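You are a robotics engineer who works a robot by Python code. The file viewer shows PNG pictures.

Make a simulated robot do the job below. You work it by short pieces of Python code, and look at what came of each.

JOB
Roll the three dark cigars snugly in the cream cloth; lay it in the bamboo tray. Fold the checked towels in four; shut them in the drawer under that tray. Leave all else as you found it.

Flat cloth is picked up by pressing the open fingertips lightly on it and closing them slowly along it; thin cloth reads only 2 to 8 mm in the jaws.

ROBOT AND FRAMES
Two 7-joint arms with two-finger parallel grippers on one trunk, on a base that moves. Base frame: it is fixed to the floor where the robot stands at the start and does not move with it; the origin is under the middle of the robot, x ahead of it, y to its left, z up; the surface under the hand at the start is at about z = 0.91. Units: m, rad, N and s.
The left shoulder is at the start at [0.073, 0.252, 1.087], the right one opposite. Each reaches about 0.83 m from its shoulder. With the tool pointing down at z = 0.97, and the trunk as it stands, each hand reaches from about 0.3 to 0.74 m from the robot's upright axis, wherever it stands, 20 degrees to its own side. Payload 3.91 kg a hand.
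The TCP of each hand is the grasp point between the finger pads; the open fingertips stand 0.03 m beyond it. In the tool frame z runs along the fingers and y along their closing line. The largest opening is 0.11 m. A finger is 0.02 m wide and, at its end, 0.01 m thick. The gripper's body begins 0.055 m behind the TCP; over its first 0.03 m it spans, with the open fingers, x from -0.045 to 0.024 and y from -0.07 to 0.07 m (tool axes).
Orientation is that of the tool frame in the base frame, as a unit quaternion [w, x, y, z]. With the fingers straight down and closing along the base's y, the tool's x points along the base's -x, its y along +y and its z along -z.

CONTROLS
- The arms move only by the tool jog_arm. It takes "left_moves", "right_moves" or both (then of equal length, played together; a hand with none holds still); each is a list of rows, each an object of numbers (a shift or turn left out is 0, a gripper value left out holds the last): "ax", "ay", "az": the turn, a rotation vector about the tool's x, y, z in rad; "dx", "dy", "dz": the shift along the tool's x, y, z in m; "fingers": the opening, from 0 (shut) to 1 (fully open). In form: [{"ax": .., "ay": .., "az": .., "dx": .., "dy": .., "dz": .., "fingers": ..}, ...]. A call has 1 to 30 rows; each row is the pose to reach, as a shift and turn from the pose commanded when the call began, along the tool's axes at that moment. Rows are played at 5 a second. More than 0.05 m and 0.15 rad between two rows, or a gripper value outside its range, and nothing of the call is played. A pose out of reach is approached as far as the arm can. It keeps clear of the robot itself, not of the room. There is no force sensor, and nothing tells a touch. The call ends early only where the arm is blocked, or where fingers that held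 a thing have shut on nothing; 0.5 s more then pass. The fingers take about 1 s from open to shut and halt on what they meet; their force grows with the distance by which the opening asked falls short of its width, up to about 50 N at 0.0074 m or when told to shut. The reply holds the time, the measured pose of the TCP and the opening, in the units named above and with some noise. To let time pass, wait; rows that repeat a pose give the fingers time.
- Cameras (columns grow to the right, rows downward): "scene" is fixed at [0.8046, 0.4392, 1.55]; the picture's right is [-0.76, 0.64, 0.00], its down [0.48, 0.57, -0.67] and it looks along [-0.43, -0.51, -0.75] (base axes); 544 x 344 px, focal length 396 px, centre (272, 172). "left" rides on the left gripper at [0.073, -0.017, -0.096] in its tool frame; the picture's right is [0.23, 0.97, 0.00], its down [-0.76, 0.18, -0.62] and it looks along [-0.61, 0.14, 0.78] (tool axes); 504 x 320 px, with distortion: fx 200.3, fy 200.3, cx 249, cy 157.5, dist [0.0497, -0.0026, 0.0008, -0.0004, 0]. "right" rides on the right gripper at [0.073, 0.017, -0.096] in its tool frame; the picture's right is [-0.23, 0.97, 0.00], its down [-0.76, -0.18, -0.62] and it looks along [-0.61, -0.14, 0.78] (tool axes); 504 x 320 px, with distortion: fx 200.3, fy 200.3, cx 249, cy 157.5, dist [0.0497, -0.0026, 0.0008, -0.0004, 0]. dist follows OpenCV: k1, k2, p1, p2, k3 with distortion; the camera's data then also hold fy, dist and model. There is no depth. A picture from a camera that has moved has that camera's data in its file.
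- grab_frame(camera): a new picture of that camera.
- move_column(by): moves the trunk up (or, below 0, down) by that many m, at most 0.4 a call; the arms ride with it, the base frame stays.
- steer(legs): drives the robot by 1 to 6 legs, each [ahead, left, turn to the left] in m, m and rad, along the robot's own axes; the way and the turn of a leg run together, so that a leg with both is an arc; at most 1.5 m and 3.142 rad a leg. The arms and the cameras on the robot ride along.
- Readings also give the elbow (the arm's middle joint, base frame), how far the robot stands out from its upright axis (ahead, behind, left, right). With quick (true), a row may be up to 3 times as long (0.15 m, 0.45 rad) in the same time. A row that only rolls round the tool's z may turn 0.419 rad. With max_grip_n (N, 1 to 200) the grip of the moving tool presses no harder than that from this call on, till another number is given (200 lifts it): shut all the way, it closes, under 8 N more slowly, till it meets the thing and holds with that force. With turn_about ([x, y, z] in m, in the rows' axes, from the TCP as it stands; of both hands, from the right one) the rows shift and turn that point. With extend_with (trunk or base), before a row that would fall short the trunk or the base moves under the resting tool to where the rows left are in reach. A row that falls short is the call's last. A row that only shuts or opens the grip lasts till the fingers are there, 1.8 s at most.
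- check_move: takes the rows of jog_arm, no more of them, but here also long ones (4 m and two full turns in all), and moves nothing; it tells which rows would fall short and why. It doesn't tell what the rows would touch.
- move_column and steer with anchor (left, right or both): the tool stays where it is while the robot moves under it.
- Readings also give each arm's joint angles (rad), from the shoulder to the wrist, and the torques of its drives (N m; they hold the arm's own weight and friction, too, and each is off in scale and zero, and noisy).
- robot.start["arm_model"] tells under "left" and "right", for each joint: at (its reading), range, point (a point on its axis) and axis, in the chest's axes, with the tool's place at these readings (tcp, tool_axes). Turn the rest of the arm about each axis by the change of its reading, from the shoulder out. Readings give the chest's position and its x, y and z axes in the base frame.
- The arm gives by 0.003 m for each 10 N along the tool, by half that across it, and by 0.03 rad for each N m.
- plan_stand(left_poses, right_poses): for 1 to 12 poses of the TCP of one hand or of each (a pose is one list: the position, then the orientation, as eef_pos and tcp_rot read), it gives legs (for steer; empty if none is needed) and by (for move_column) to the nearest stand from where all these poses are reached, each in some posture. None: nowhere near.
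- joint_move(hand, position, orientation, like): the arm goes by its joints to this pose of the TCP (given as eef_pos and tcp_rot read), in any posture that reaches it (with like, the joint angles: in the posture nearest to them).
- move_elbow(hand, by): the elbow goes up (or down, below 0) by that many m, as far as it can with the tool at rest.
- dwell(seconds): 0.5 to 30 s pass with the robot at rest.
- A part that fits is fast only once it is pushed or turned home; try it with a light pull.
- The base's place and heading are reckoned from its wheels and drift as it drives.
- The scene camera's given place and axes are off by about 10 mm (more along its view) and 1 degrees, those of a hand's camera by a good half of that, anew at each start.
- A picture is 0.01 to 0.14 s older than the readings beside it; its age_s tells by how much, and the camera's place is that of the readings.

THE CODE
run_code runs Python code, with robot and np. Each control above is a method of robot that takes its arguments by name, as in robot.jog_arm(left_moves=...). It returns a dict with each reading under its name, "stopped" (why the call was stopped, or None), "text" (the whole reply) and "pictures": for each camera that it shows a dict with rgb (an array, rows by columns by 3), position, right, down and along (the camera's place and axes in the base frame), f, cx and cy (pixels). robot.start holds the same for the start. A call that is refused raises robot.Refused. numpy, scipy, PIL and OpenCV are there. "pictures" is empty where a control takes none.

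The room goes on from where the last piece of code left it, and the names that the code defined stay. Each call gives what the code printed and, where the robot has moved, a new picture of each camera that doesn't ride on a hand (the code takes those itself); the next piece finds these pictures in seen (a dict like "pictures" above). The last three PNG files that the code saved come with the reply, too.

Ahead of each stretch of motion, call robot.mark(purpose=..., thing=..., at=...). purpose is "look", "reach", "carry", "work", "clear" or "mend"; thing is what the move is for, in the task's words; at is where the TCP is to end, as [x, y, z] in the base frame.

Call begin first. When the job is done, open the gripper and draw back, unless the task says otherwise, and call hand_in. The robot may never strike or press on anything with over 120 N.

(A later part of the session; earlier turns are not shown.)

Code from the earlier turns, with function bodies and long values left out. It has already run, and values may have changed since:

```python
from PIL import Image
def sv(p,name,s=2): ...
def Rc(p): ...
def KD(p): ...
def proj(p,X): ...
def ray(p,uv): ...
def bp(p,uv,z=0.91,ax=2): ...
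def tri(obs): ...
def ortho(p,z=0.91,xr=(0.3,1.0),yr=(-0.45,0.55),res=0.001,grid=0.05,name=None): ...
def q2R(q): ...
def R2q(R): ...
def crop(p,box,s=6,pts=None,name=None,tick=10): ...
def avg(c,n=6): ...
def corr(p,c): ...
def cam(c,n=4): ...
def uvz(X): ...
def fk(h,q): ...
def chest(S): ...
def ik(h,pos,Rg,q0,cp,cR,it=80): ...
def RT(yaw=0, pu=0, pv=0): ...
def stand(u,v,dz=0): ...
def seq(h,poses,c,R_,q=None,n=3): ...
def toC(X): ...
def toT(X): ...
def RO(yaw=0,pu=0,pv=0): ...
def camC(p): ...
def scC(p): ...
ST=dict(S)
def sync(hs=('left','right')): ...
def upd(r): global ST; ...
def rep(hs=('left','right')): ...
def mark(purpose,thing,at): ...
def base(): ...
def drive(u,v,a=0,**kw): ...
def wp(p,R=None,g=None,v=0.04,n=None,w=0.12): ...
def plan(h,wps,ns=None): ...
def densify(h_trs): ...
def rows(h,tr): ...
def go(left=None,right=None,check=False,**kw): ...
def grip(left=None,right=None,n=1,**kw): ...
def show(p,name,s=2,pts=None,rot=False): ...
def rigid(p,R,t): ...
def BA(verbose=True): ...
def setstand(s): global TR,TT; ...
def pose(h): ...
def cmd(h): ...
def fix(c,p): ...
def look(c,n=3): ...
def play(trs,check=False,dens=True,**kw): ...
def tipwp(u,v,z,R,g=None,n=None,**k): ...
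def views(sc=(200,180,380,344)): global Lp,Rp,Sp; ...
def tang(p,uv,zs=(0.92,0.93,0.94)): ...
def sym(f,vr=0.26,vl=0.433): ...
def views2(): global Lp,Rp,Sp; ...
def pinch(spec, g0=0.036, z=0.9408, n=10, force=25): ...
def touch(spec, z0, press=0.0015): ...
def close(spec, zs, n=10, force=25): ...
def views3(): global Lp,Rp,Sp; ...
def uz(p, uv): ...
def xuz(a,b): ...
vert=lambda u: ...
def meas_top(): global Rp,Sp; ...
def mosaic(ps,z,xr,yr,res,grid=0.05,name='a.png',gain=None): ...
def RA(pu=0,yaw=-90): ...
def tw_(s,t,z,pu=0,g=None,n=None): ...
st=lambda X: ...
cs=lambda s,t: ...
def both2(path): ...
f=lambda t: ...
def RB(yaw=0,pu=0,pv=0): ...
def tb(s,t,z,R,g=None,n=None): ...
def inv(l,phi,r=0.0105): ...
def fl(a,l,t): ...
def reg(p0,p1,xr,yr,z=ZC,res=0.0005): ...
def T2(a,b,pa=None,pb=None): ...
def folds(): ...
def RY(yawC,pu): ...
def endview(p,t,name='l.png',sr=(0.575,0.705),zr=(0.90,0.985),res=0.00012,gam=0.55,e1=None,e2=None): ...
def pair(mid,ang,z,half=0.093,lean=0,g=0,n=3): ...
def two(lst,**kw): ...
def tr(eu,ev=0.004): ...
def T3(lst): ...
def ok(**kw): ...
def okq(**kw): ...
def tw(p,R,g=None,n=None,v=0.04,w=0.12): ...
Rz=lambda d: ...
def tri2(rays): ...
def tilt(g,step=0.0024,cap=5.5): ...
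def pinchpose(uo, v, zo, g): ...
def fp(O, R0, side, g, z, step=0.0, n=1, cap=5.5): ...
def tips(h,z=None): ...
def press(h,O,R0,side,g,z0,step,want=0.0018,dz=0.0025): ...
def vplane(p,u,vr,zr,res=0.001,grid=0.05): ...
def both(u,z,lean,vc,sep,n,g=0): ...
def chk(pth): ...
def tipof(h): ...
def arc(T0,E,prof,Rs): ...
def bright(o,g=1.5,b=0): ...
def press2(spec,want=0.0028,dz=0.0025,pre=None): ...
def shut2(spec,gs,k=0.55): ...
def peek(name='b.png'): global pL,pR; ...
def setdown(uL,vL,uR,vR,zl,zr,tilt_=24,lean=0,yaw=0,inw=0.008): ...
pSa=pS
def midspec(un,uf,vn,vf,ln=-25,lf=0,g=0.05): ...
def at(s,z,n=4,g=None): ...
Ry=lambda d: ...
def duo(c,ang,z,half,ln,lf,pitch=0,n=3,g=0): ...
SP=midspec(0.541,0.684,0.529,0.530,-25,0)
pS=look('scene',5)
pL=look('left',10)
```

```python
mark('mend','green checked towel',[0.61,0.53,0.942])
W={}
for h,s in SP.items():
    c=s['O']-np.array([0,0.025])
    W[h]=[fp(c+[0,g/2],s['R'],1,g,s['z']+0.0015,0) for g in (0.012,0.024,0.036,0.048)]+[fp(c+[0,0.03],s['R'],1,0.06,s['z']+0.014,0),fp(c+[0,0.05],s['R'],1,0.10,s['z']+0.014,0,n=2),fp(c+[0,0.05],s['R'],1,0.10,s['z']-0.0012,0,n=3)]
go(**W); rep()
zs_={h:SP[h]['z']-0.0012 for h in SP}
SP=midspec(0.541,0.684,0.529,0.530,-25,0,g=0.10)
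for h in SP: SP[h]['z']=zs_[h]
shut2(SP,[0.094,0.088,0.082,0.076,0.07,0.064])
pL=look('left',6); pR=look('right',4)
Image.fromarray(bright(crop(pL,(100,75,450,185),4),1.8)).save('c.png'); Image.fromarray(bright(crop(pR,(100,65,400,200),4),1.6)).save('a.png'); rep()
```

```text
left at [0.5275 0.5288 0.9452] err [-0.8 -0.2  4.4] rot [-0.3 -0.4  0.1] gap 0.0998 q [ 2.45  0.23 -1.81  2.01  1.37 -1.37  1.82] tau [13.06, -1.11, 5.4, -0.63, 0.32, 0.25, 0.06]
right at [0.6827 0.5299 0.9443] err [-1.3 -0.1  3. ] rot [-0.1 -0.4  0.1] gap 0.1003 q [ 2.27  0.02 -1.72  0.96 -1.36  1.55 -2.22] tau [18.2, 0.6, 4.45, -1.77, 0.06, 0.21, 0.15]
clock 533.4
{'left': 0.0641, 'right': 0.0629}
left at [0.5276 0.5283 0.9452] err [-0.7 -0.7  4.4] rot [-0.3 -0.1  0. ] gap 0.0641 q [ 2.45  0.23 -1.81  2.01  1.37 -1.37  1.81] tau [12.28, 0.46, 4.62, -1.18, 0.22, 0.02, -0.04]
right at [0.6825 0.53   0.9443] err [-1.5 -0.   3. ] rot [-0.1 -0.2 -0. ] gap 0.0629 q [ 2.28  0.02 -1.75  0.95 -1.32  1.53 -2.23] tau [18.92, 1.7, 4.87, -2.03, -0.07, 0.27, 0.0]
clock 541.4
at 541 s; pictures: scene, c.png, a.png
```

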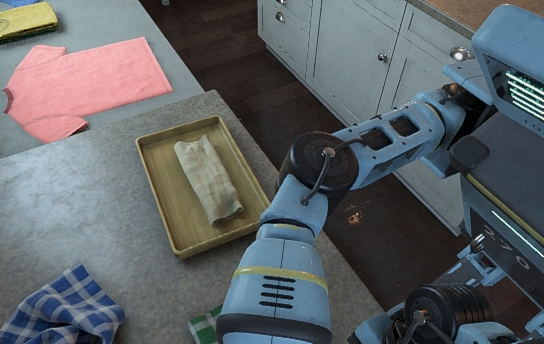

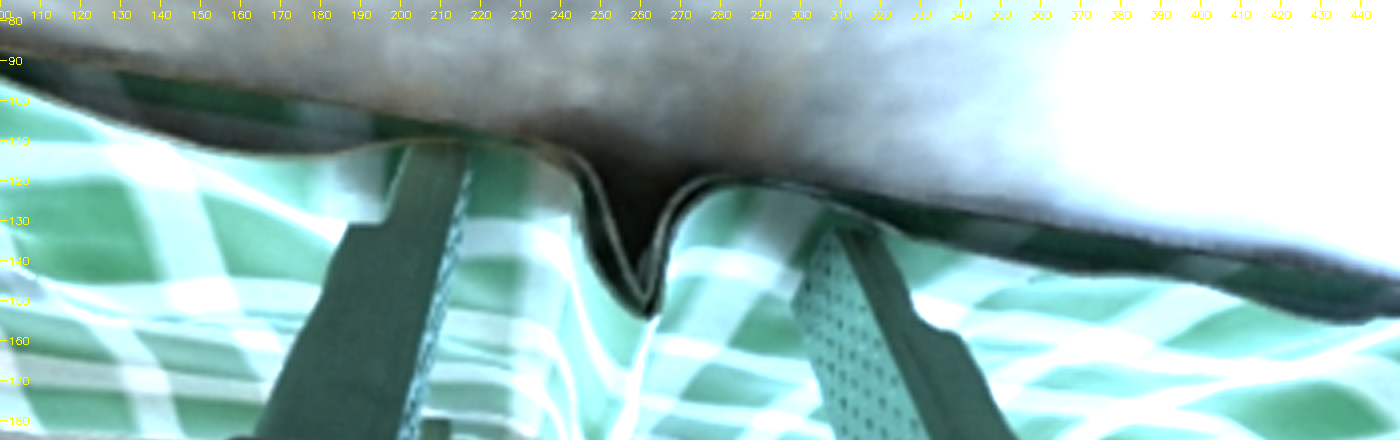

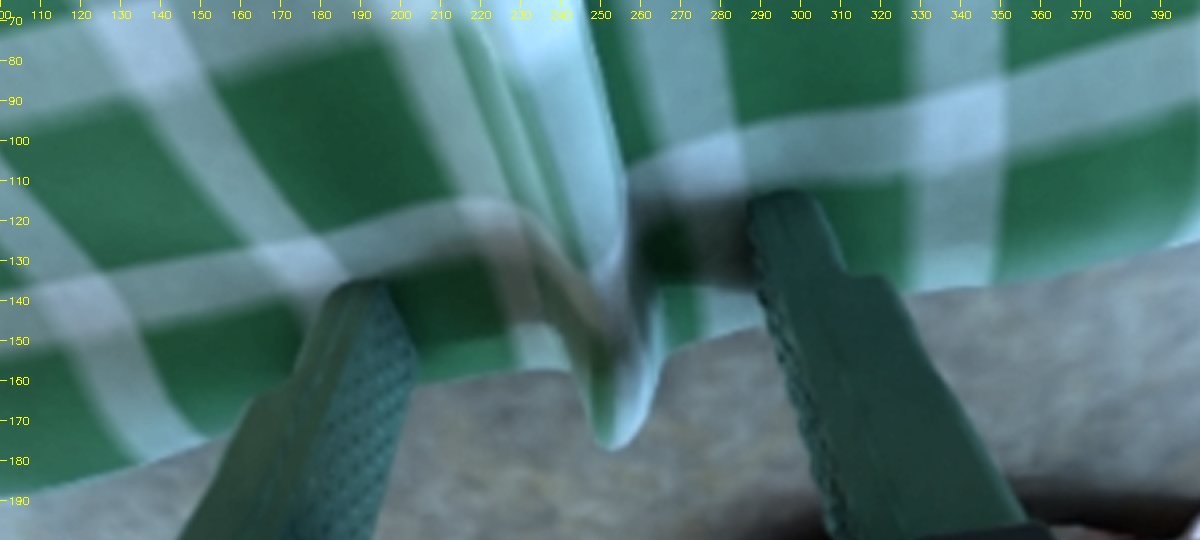

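```python
W={}
for h,s in SP.items():
    c=s['O']-np.array([0,0.05])+np.array([0,0.002 if h=='right' else -0.001])
    W[h]=[fp(c+[0,g/2],s['R'],1,g,s['z']+dz,0) for g,dz in ((0.055,0.0004),(0.046,0.0008),(0.037,0.0015),(0.028,0.003),(0.019,0.005),(0.010,0.006),(0.0,0.0065),(0.0,0.0065))]
try: go(**W,max_grip_n=25)
except RuntimeError as e: print(e)
rep(); peek()
```

```text
left at [0.5276 0.5279 0.9484] err [-0.7 -0.1  1.1] rot [-0.1  0.   0.1] gap 0.0043 q [ 2.45  0.23 -1.8   2.01  1.38 -1.38  1.8 ] tau [15.37, 0.24, 7.54, -2.02, -0.4, 0.01, 0.0]
right at [0.6831 0.532  0.9486] err [-0.9 -0.   0.8] rot [ 0.  -0.1 -0.1] gap 0.0041 q [ 2.29  0.01 -1.74  0.94 -1.32  1.54 -2.23] tau [21.48, 1.9, 6.3, -2.34, -0.05, 0.23, 0.08]
clock 545.5
at 546 s; pictures: scene, b.png
```

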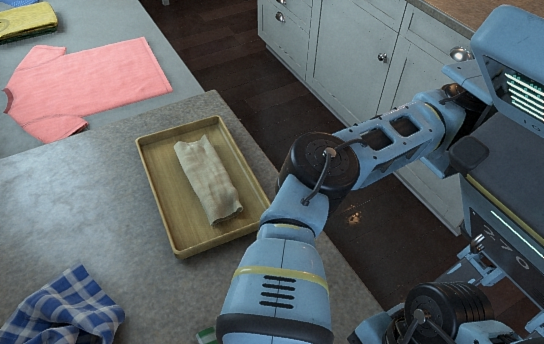

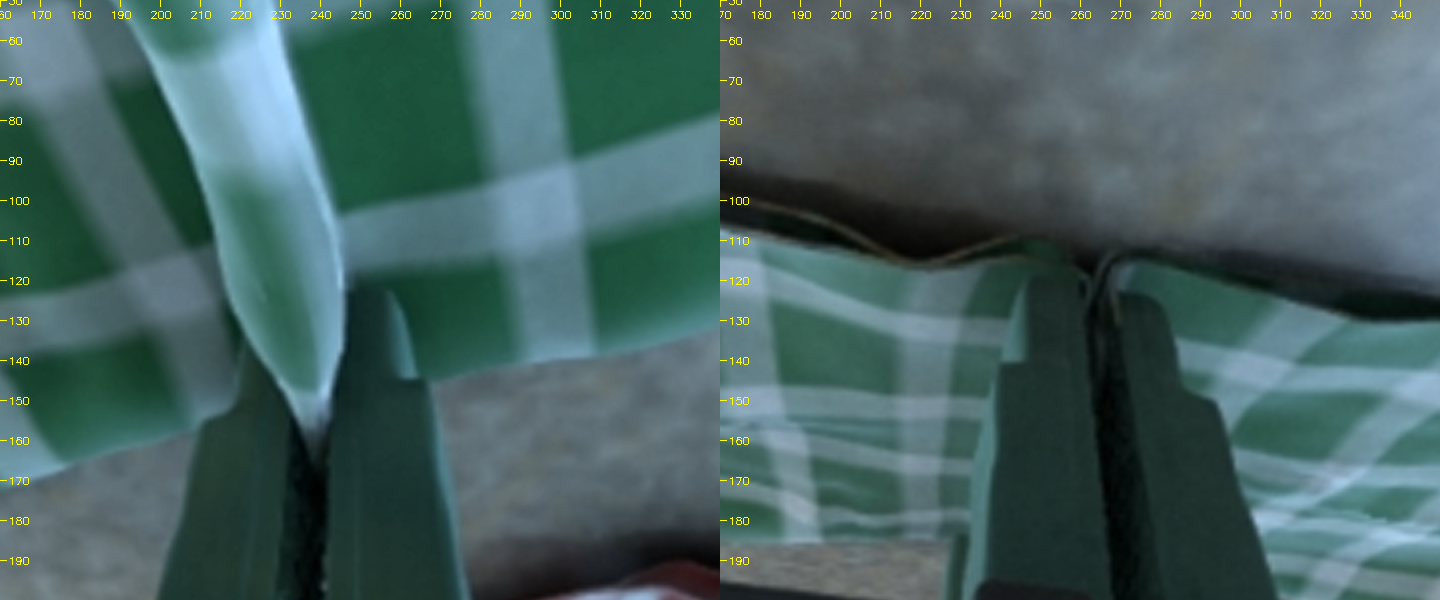

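```python
TL,TRr=tipof('left'),tipof('right'); print(TL,TRr); c0=(TL[:2]+TRr[:2])/2; hf=np.linalg.norm(TL[:2]-TRr[:2])/2
pth=[duo(c0,0,0.96,hf,-25,0,0,2),duo((0.605,0.53),-6,1.06,hf,-25,0,0,4),duo((0.615,0.53),-35,1.15,hf,-25,0,-5,5),duo((0.66,0.53),-90,1.17,hf,-25,0,-12,7)]
s=chk(pth); print(s)
if s=='OK':
    mark('work','green checked towel',[0.655,0.53,1.2])
    go(left=[a for a,b in pth],right=[b for a,b in pth]); rep()
    pL=look('left'); pR=look('right'); show(pL,'l.png',2); show(pR,'r.png',2)
```

```text
[0.541  0.528  0.9201] [0.684  0.532  0.9178]
OK
left at [0.6538 0.6141 1.1974] err [-0.6 -0.1  0.8] rot [0.1 0.1 0.1] gap 0.0043 q [ 2.45  0.41 -1.24  1.24  1.85 -1.64 -0.66] tau [19.08, -0.7, 6.58, -0.59, 0.04, 0.63, -0.01]
right at [0.6521 0.4584 1.2   ] err [-1.7 -0.1  0.7] rot [ 0.2 -0.1  0.2] gap 0.0041 q [ 2.76  0.18 -1.73  1.04 -1.16  1.72 -0.72] tau [17.82, 1.42, 4.81, -3.78, -0.3, 0.04, -0.01]
clock 549.7
at 551 s; pictures: scene, l.png, r.png
```

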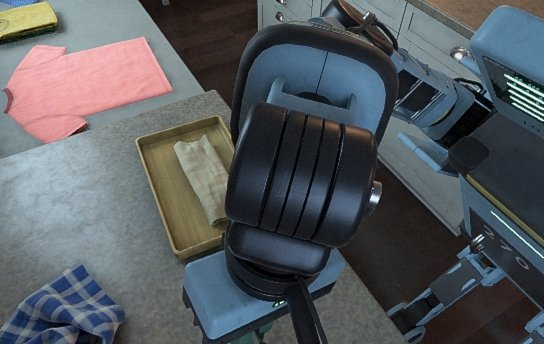

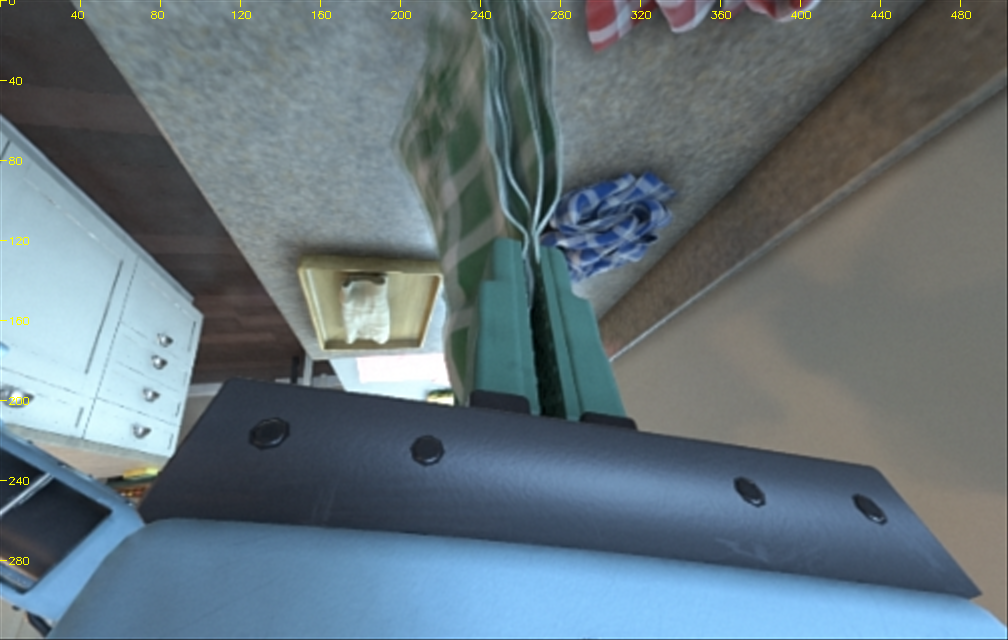

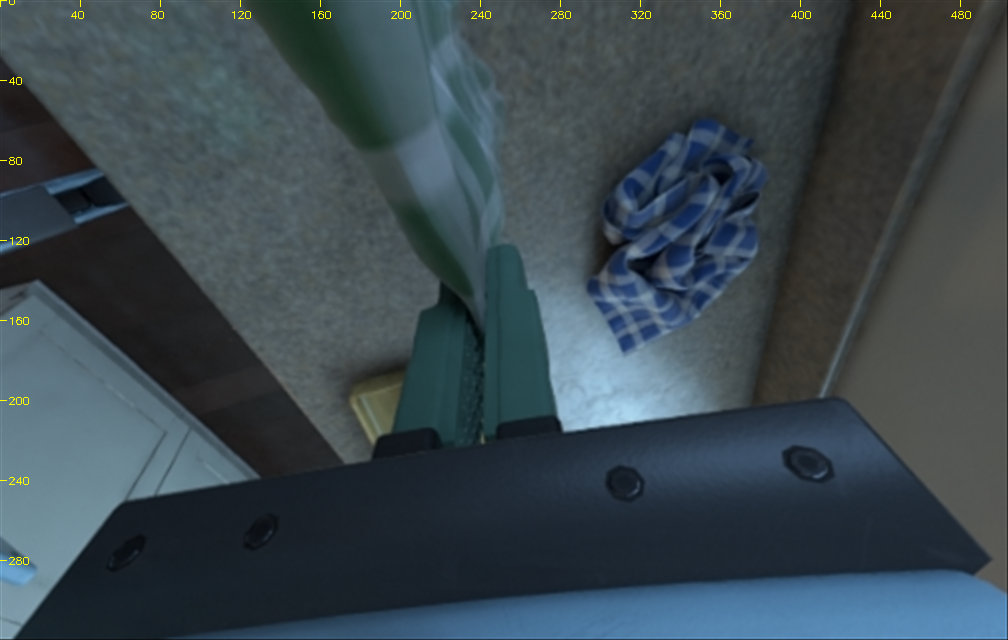

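```python
mark('carry','green checked towel',[0.46,0.335,0.96])
drive(0.0,0.335,0.0)
VP=0.335
pth=[duo((0.68,VP),-90,1.17,hf,-25,0,-20,3),duo((0.73,VP),-90,1.155,hf,-25,0,-28,3),duo((0.69,VP),-90,1.115,hf,-25,0,-26,3),duo((0.635,VP),-90,1.07,hf,-25,0,-25,3),duo((0.56,VP),-90,1.0,hf,-25,0,-27,4),duo((0.50,VP),-90,0.95,hf,-25,0,-32,3),duo((0.478,VP),-90,0.934,hf,-25,0,-35,2)]
s=chk(pth); print(s)
if s=='OK':
    go(left=[a for a,b in pth],right=[b for a,b in pth]); rep()
    pL=look('left'); pR=look('right'); pS=look('scene'); show(pL,'l.png',2); show(pR,'r.png',2); crop(pS,(150,200,400,344),4,name='s.png')
```

```text
base [0.0019 0.3383 0.0043]
OK
left at [0.4623 0.42   0.9564] err [-0.1  0.7  0.1] rot [-0.1  0.   0. ] gap 0.0043 q [ 2.06  0.79 -1.49  2.35  1.   -1.17 -0.06] tau [13.51, -1.17, 7.37, 0.31, -0.66, 0.48, 0.0]
right at [0.4606 0.2636 0.9588] err [-0.1  0.2  0.3] rot [ 0.2  0.1 -0. ] gap 0.0038 q [ 2.62  0.44 -1.96  2.26 -1.92  1.3   0.33] tau [14.56, 0.19, 6.35, -2.75, -0.46, 0.33, 0.06]
clock 558.8
at 559 s; pictures: scene, l.png, r.png, s.png
```

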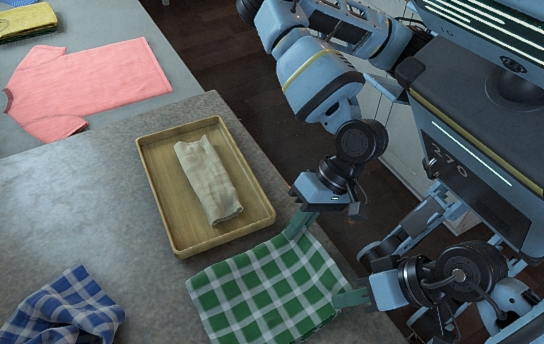

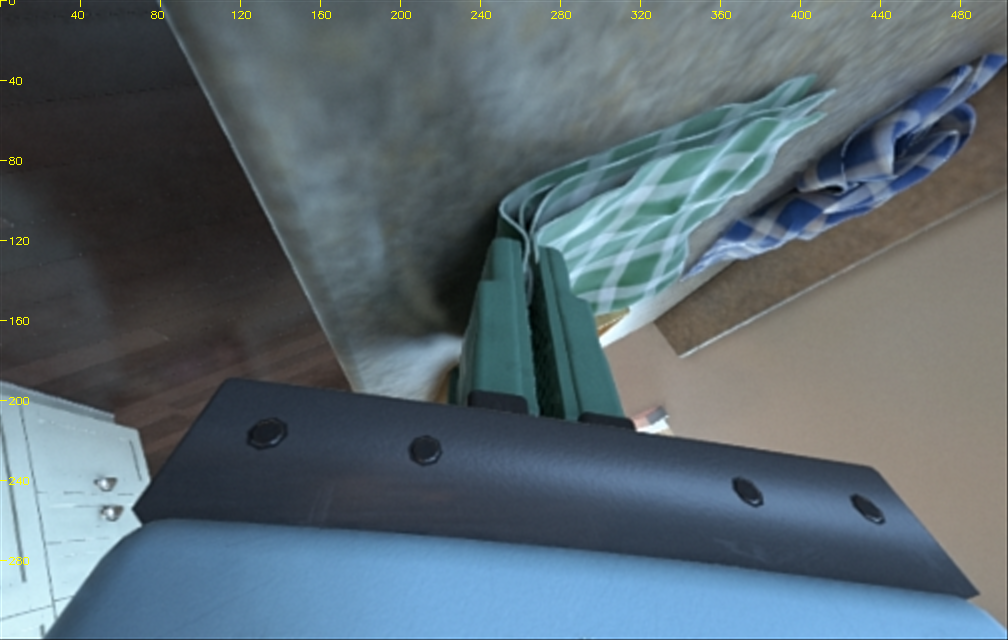

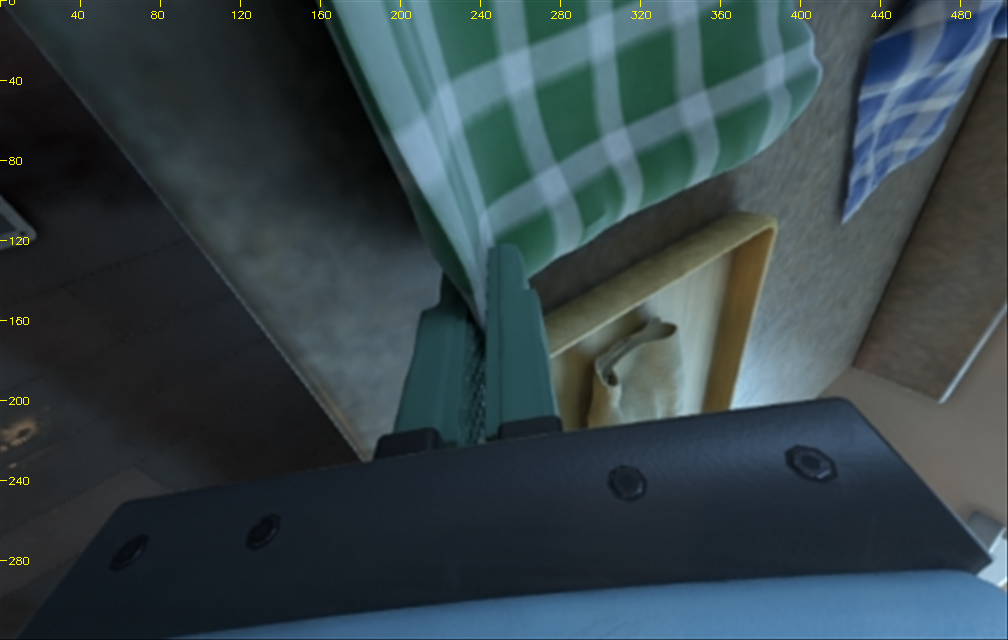

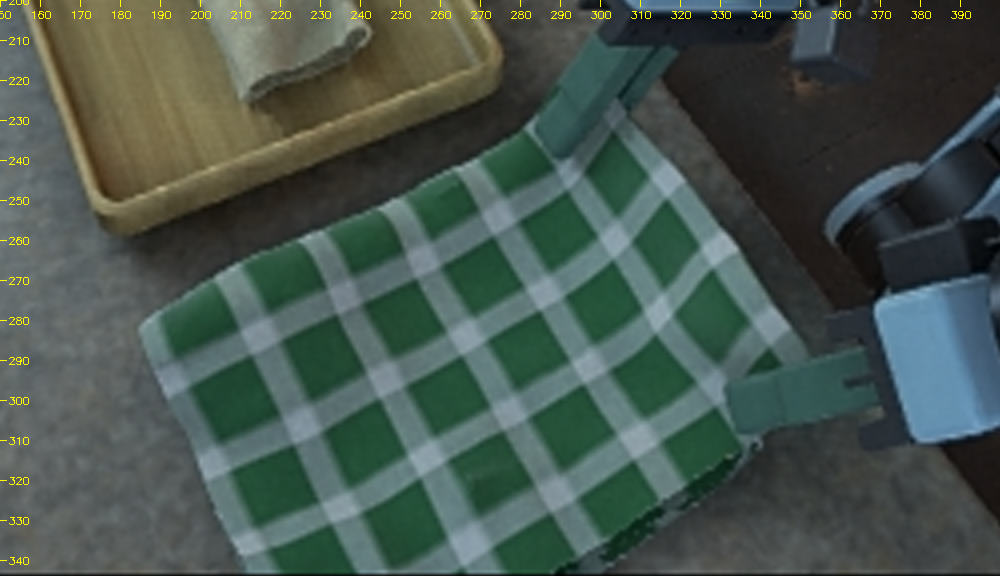

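```python
mark('clear','green checked towel',[0.50,0.335,1.10])
pth=[duo((0.470,VP),-90,0.938,hf,-25,0,-35,2,0.022),duo((0.440,VP),-90,0.957,hf+0.004,-25,0,-30,3,0.03),duo((0.45,VP),-90,1.02,hf+0.02,-20,0,-15,3,0.035)]
s=chk(pth); print(s)
if s=='OK':
    go(left=[a for a,b in pth],right=[b for a,b in pth])
    pL=look('left'); pR=look('right'); pS=look('scene'); show(pL,'l.png',2); crop(pS,(150,200,400,344),4,name='s.png')
    mosaic([pL,pS],0.922,(0.40,0.75),(0.2,0.5),0.0005,0.05,'a.png')
```

```text
OK
at 561 s; pictures: scene, l.png, s.png, a.png
```

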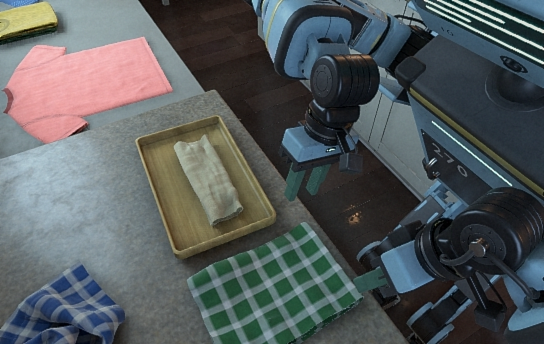

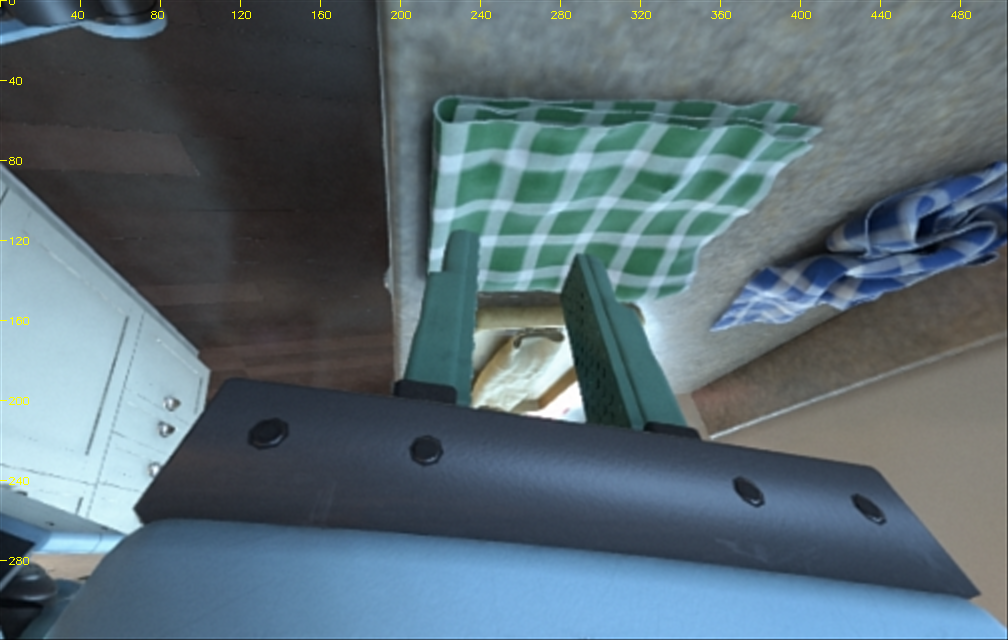

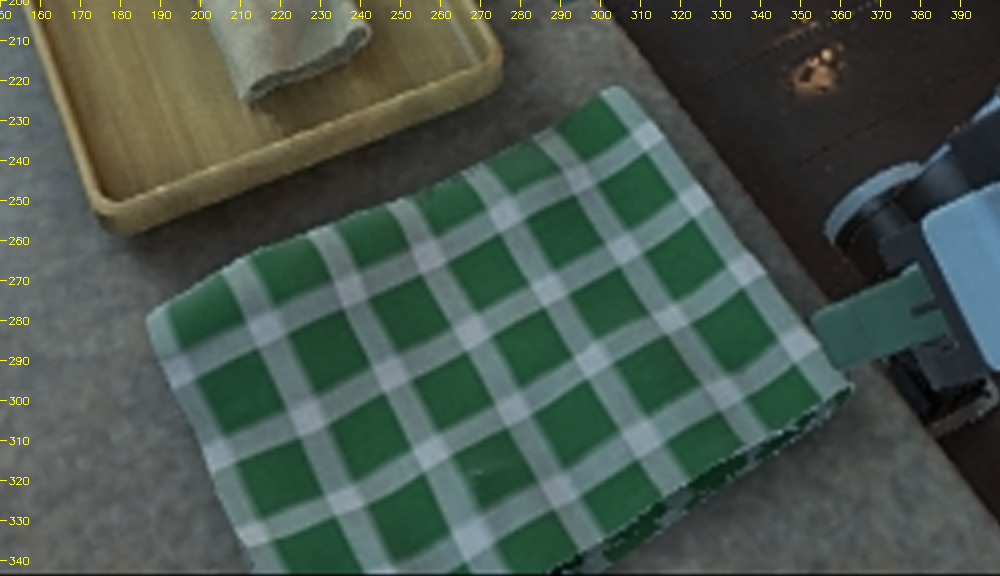

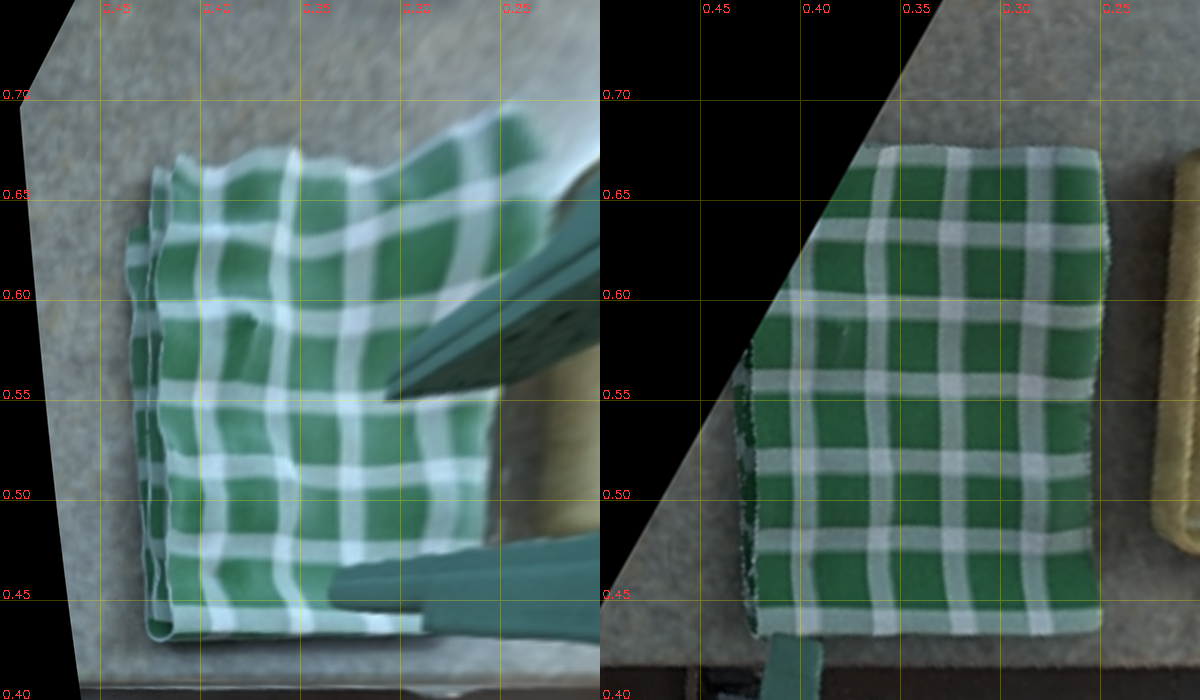

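```python
pL=look('left',8); crop(pL,(330,35,430,105),12,name='a.png'); pR=look('right',6); show(pR,'r.png',2); crop(pL,(210,35,330,85),10,name='b.png');
```

```text
at 561 s; pictures: a.png, r.png, b.png
```

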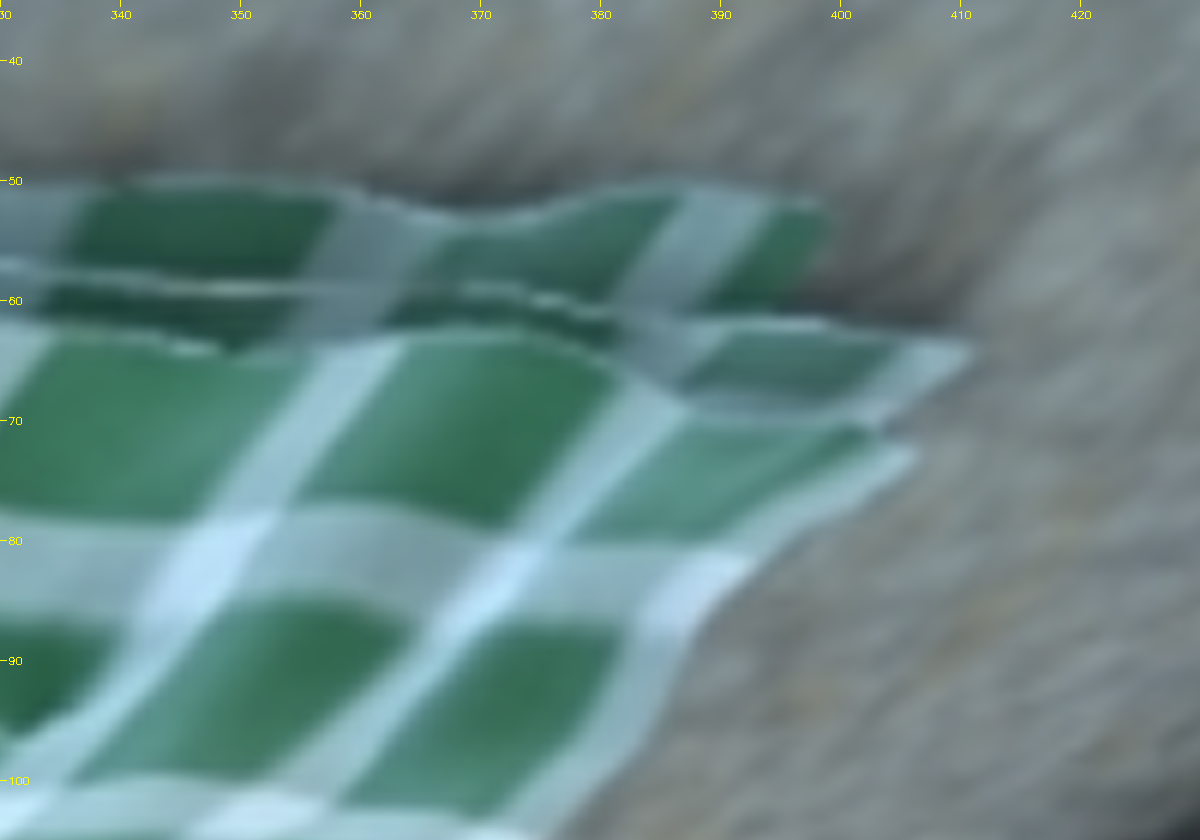

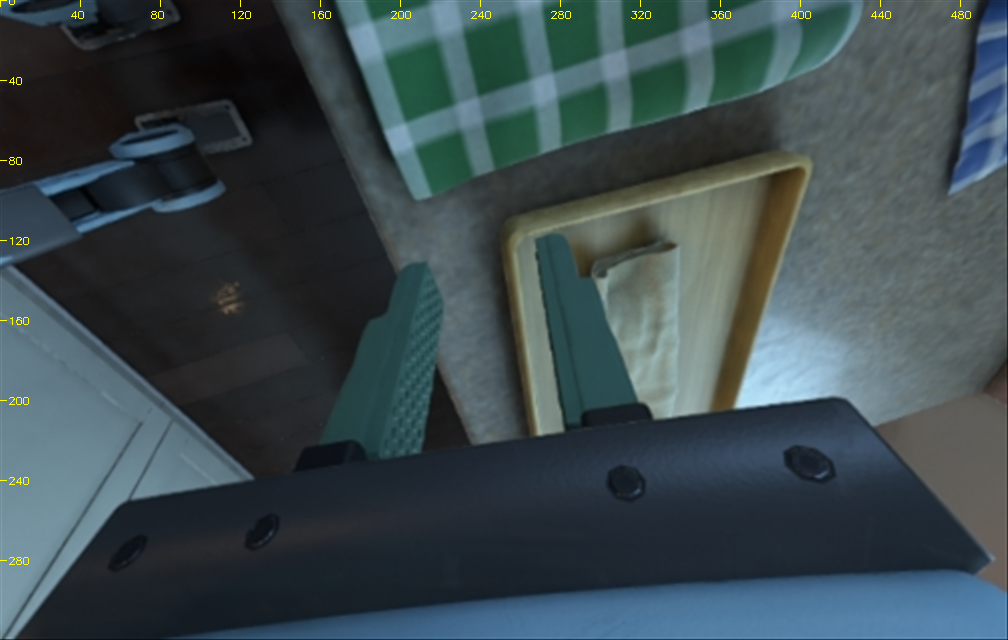

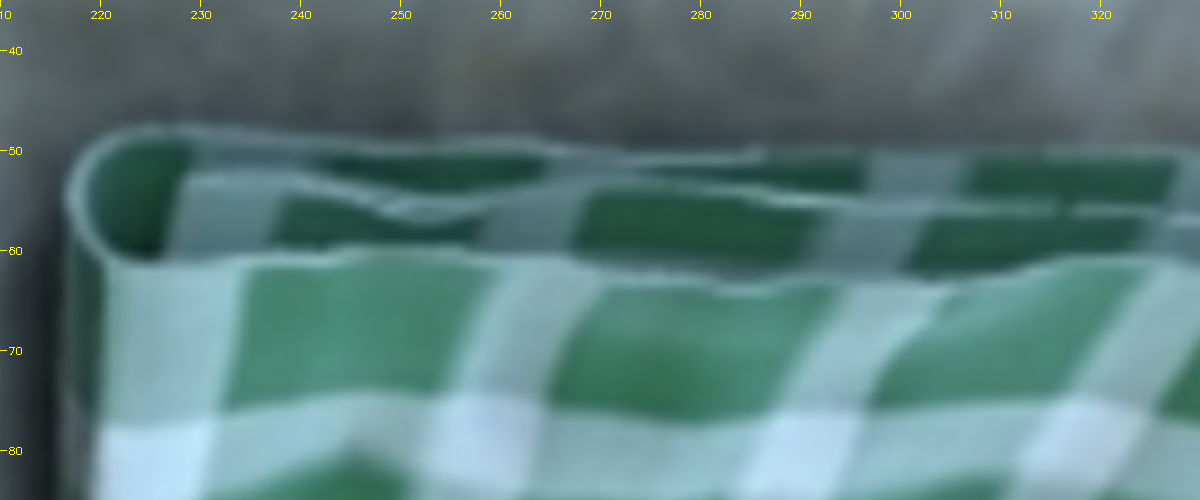

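```python
mark('reach','blue checked towel',[0.77,0.13,1.08])
drive(0.10,0.27,0.0)
wl=[tw([0.66,0.37,1.07],RO(-45,-12,8),0.04,n=6),tw([0.80,0.36,1.07],RO(0,-18,0),0.04,n=6)]
wr=[tw([0.66,0.16,1.07],RO(-45,-12,0),0.04,n=6),tw([0.80,0.14,1.05],RO(0,-18,0),0.04,n=6)]
s=okq(left=wl,right=wr); print(s)
if s=='OK':
    go(left=wl,right=wr); rep()
    pL=look('left',6); pR=look('right',6); pS=look('scene',6); show(pL,'l.png',2); show(pR,'r.png',2)
    mosaic([pL,pR,pS],0.92,(0.74,1.06),(0.08,0.42),0.0006,0.05,'a.png',gain=[1.1,1.5,1.5])
```

```text
base [0.0995 0.2689 0.0053]
OK
left at [0.7901 0.3611 1.0991] err [-0.7  1.1  0.5] rot [ 0.1 -0.   0.1] gap 0.0397 q [ 2.42  0.14 -1.52  0.83  1.54 -1.6   0.7 ] tau [21.32, -0.22, 5.8, -1.27, -0.14, 0.26, -0.01]
right at [0.7899 0.1405 1.0795] err [-0.9  0.5  1. ] rot [-0.1 -0.2  0.1] gap 0.0391 q [ 2.44  0.26 -1.64  0.96 -1.52  1.53 -2.44] tau [21.49, 0.84, 5.75, -1.32, -0.26, -0.1, 0.07]
clock 565.7
at 566 s; pictures: scene, l.png, r.png, a.png
```

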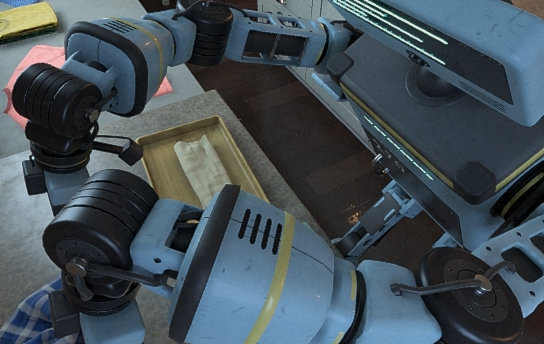

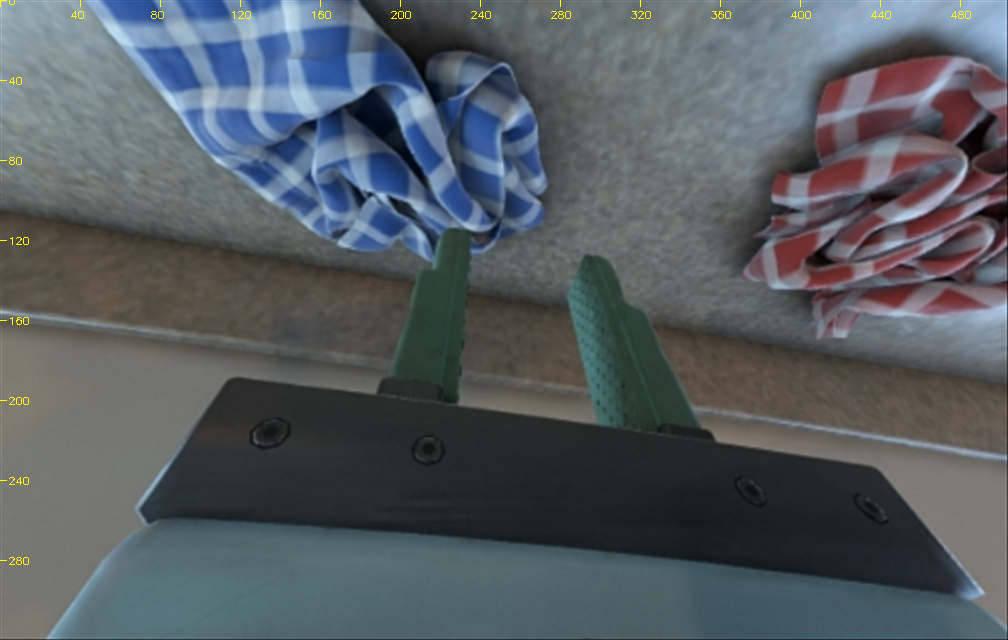

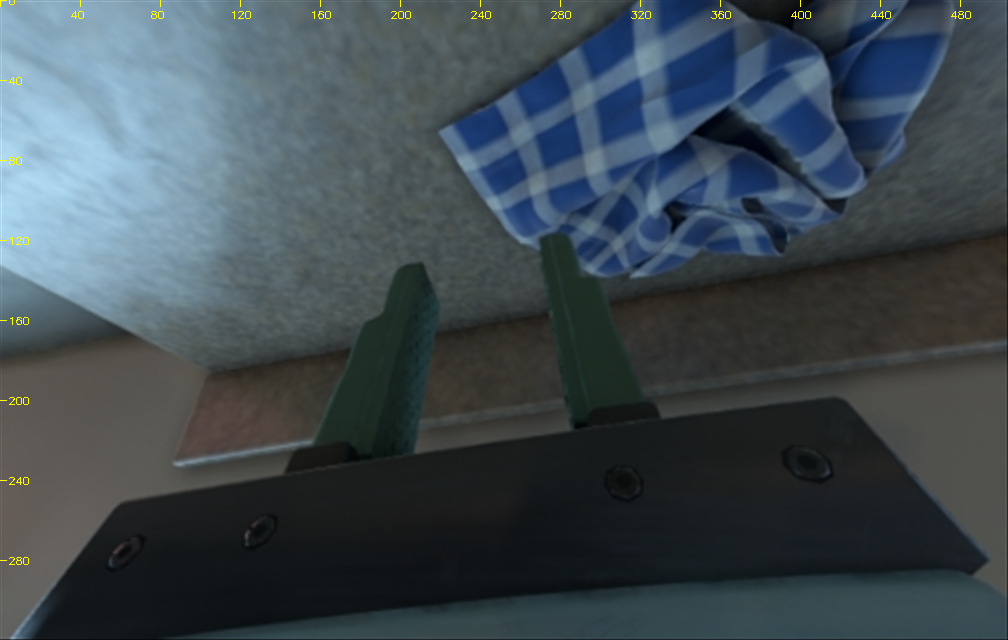

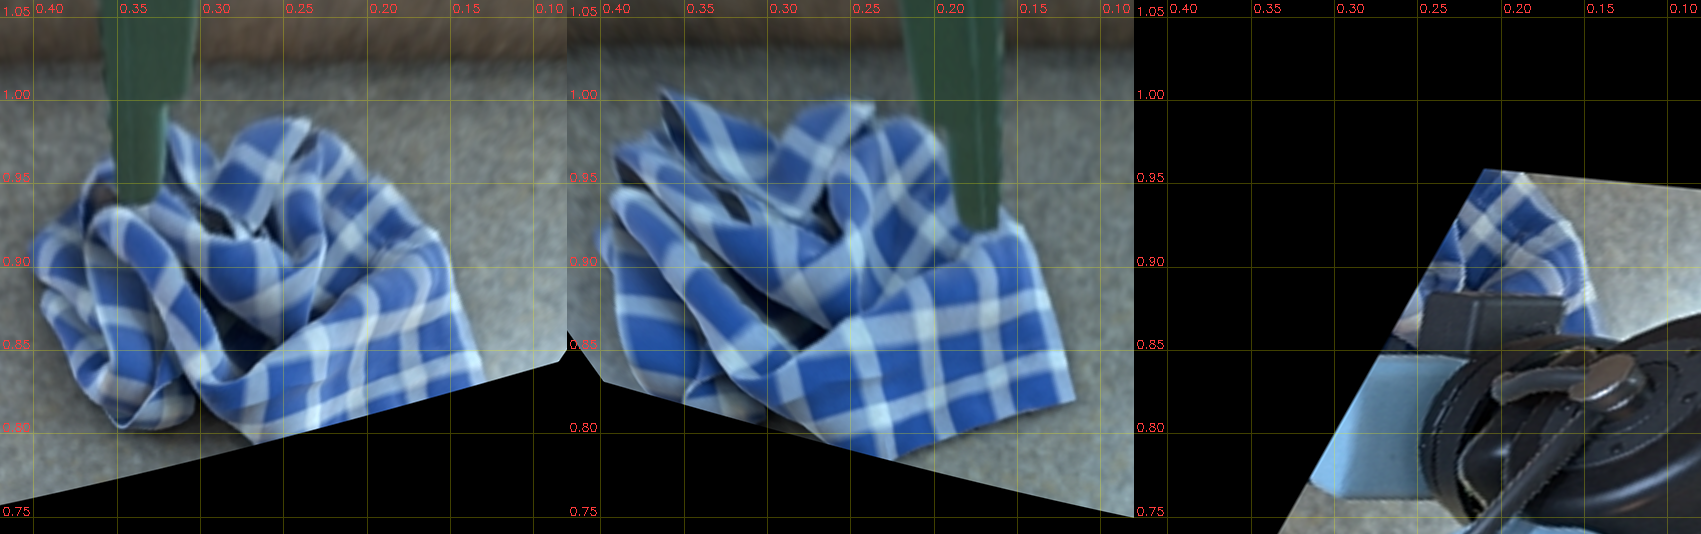

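```python
b1=bp(pR,[[220,66]],0.914)[0][:2]; print(b1, bp(pR,[[270,36],[250,108]],0.914))
eL=np.array([-0.31,0.95]); eS=np.array([0.95,0.31])
RB=Rz(14)@RO(0,-20,0)
O=b1+0.018*eL+0.014*eS
w=[fp(O,RB,-1,0.04,0.945,0.0,n=4)]
print(okq(right=w+[fp(O,RB,-1,0.04,0.908,0.0,n=2)]))
go(right=w); rep(['right'])
pR=look('right'); Image.fromarray(bright(crop(pR,(160,50,340,200),5,pts=proj(pR,tips('right',0.914))),1.4)).save('b.png')
```

```text
[0.8246 0.1149] [[0.806  0.1775 0.914 ]
 [0.8986 0.1364 0.914 ]]
OK
right at [0.8168 0.1535 0.9776] err [-0.7  0.2  1. ] rot [ 0.1 -0.3 -0.2] gap 0.0391 q [ 2.27  0.26 -1.65  0.97 -1.58  1.31 -2.66] tau [22.11, -0.08, 6.05, -1.24, -0.18, -0.15, -0.04]
clock 566.9
at 567 s; pictures: scene, b.png
```

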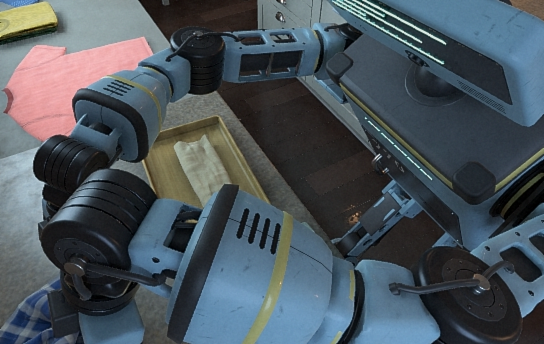

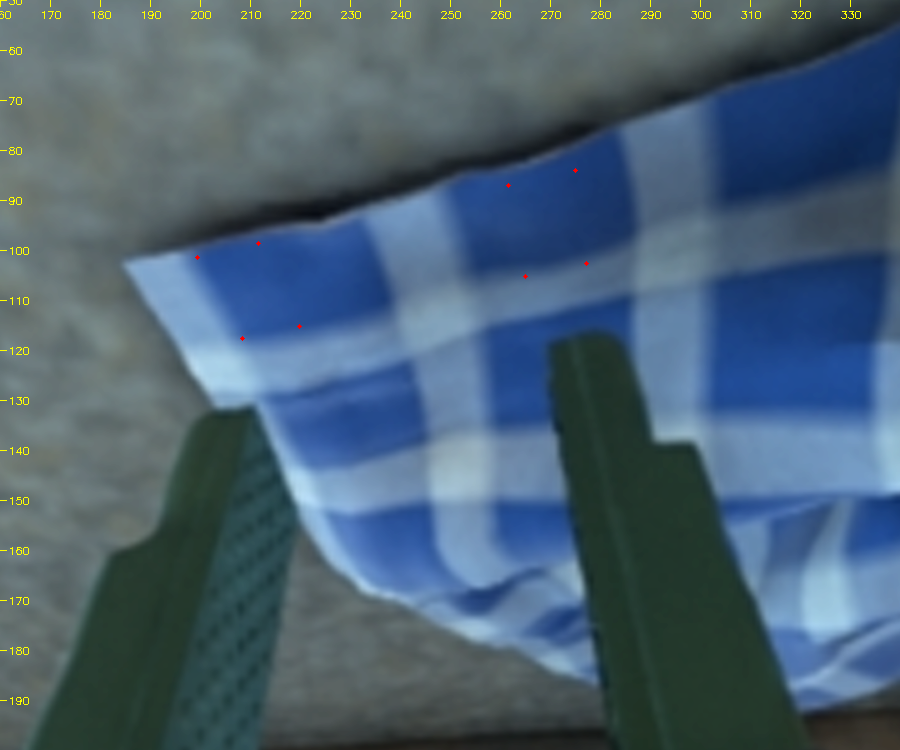

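```python
SP={'right':dict(O=O,R=RB,side=-1,g=0.04,z=0.9118,step=0.0002)}
mark('work','blue checked towel',[0.817,0.153,0.944])
press2(SP,want=0.003)
shut2(SP,[0.035,0.03,0.025,0.02]); peek()
```

```text
right z 0.9118 give 2.5
{'right': 0.0194}
at 569 s; pictures: scene, b.png
```

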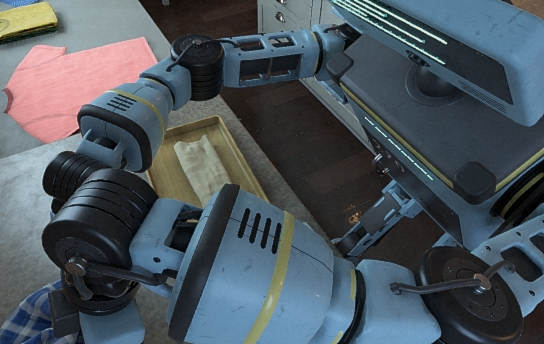

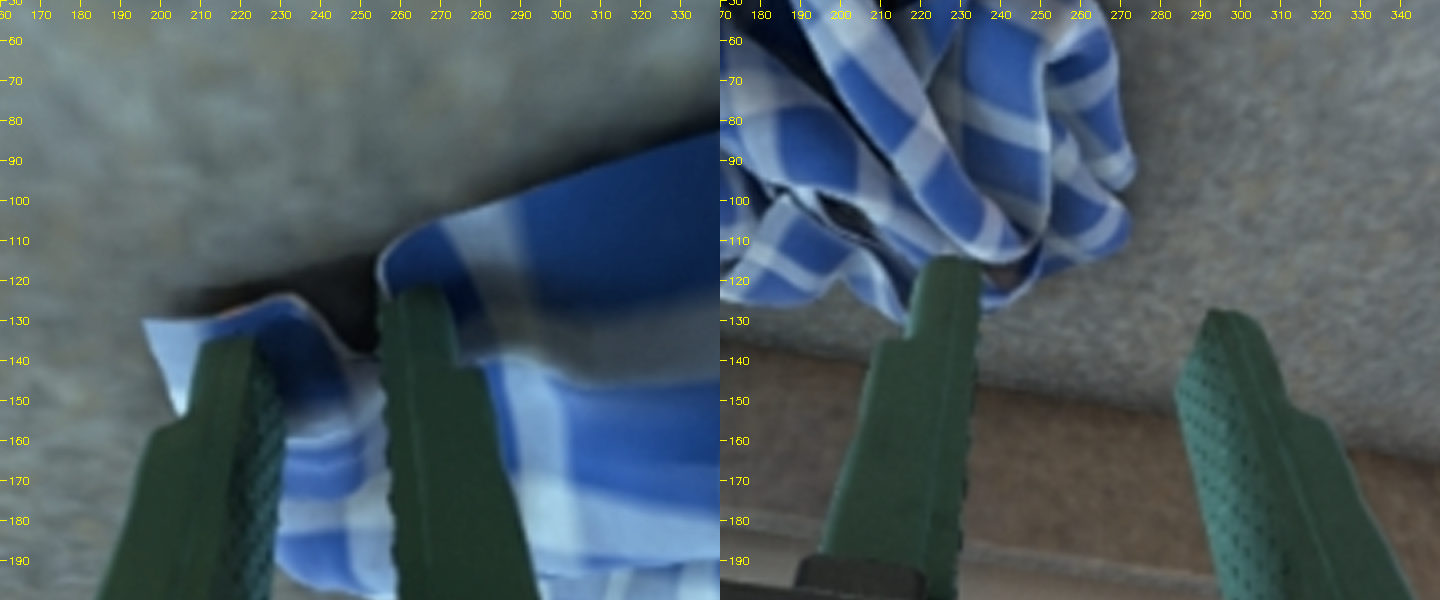

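```python
shut2(SP,[0.014,0.008,0.003,0.0,0.0])
T0=tipof('right')
wr=[tw(T0+[-0.002,0.003,0.05],Rz(12)@RO(0,-24,0),0,n=2),tw([0.80,0.17,1.17],Rz(6)@RO(0,-42,0),0,n=6),tw([0.78,0.17,1.38],RO(0,-62,0),0,n=7),tw([0.76,0.15,1.545],RO(0,-78,0),0,n=8)]
RV=Rz(-55)@RO(0,-50,0)
wl=[tw([0.79,0.38,1.08],RO(0,-20,0),0.04,n=2),tw([0.72,0.42,1.11],Rz(-20)@RO(0,-32,0),0.04,n=6),tw([0.67,0.40,1.12],Rz(-45)@RO(0,-45,0),0.04,n=7),tw([0.655,0.36,1.12],RV,0.04,n=8)]
s=okq(left=wl,right=wr); print(s)
if s=='OK' and ST['right_finger_gap']>0.0012:
    mark('carry','blue checked towel',[0.73,0.15,1.55])
    go(left=wl,right=wr); rep()
    pL=look('left',1); pR=look('right',1); pS=look('scene',1); show(pL,'l.png',2); show(pS,'s.png',2)
```

```text
{'right': 0.0023}
OK
left at [0.6408 0.3793 1.1406] err [-1.   0.5  1.3] rot [ 0.1 -0.   0.1] gap 0.0397 q [ 2.29  0.83 -1.26  1.91  1.68 -1.09  0.2 ] tau [14.87, -1.49, 8.12, -1.36, -0.14, 0.8, -0.01]
right at [0.7287 0.1506 1.5522] err [-2.   0.6  1. ] rot [ 0.  -0.2  0.1] gap 0.0023 q [ 2.96 -0.05 -1.05  0.36 -2.24  1.27 -2.76] tau [14.93, 3.07, 1.63, 1.0, -0.54, -0.78, 0.05]
clock 575.6
at 576 s; pictures: scene, l.png, s.png
```

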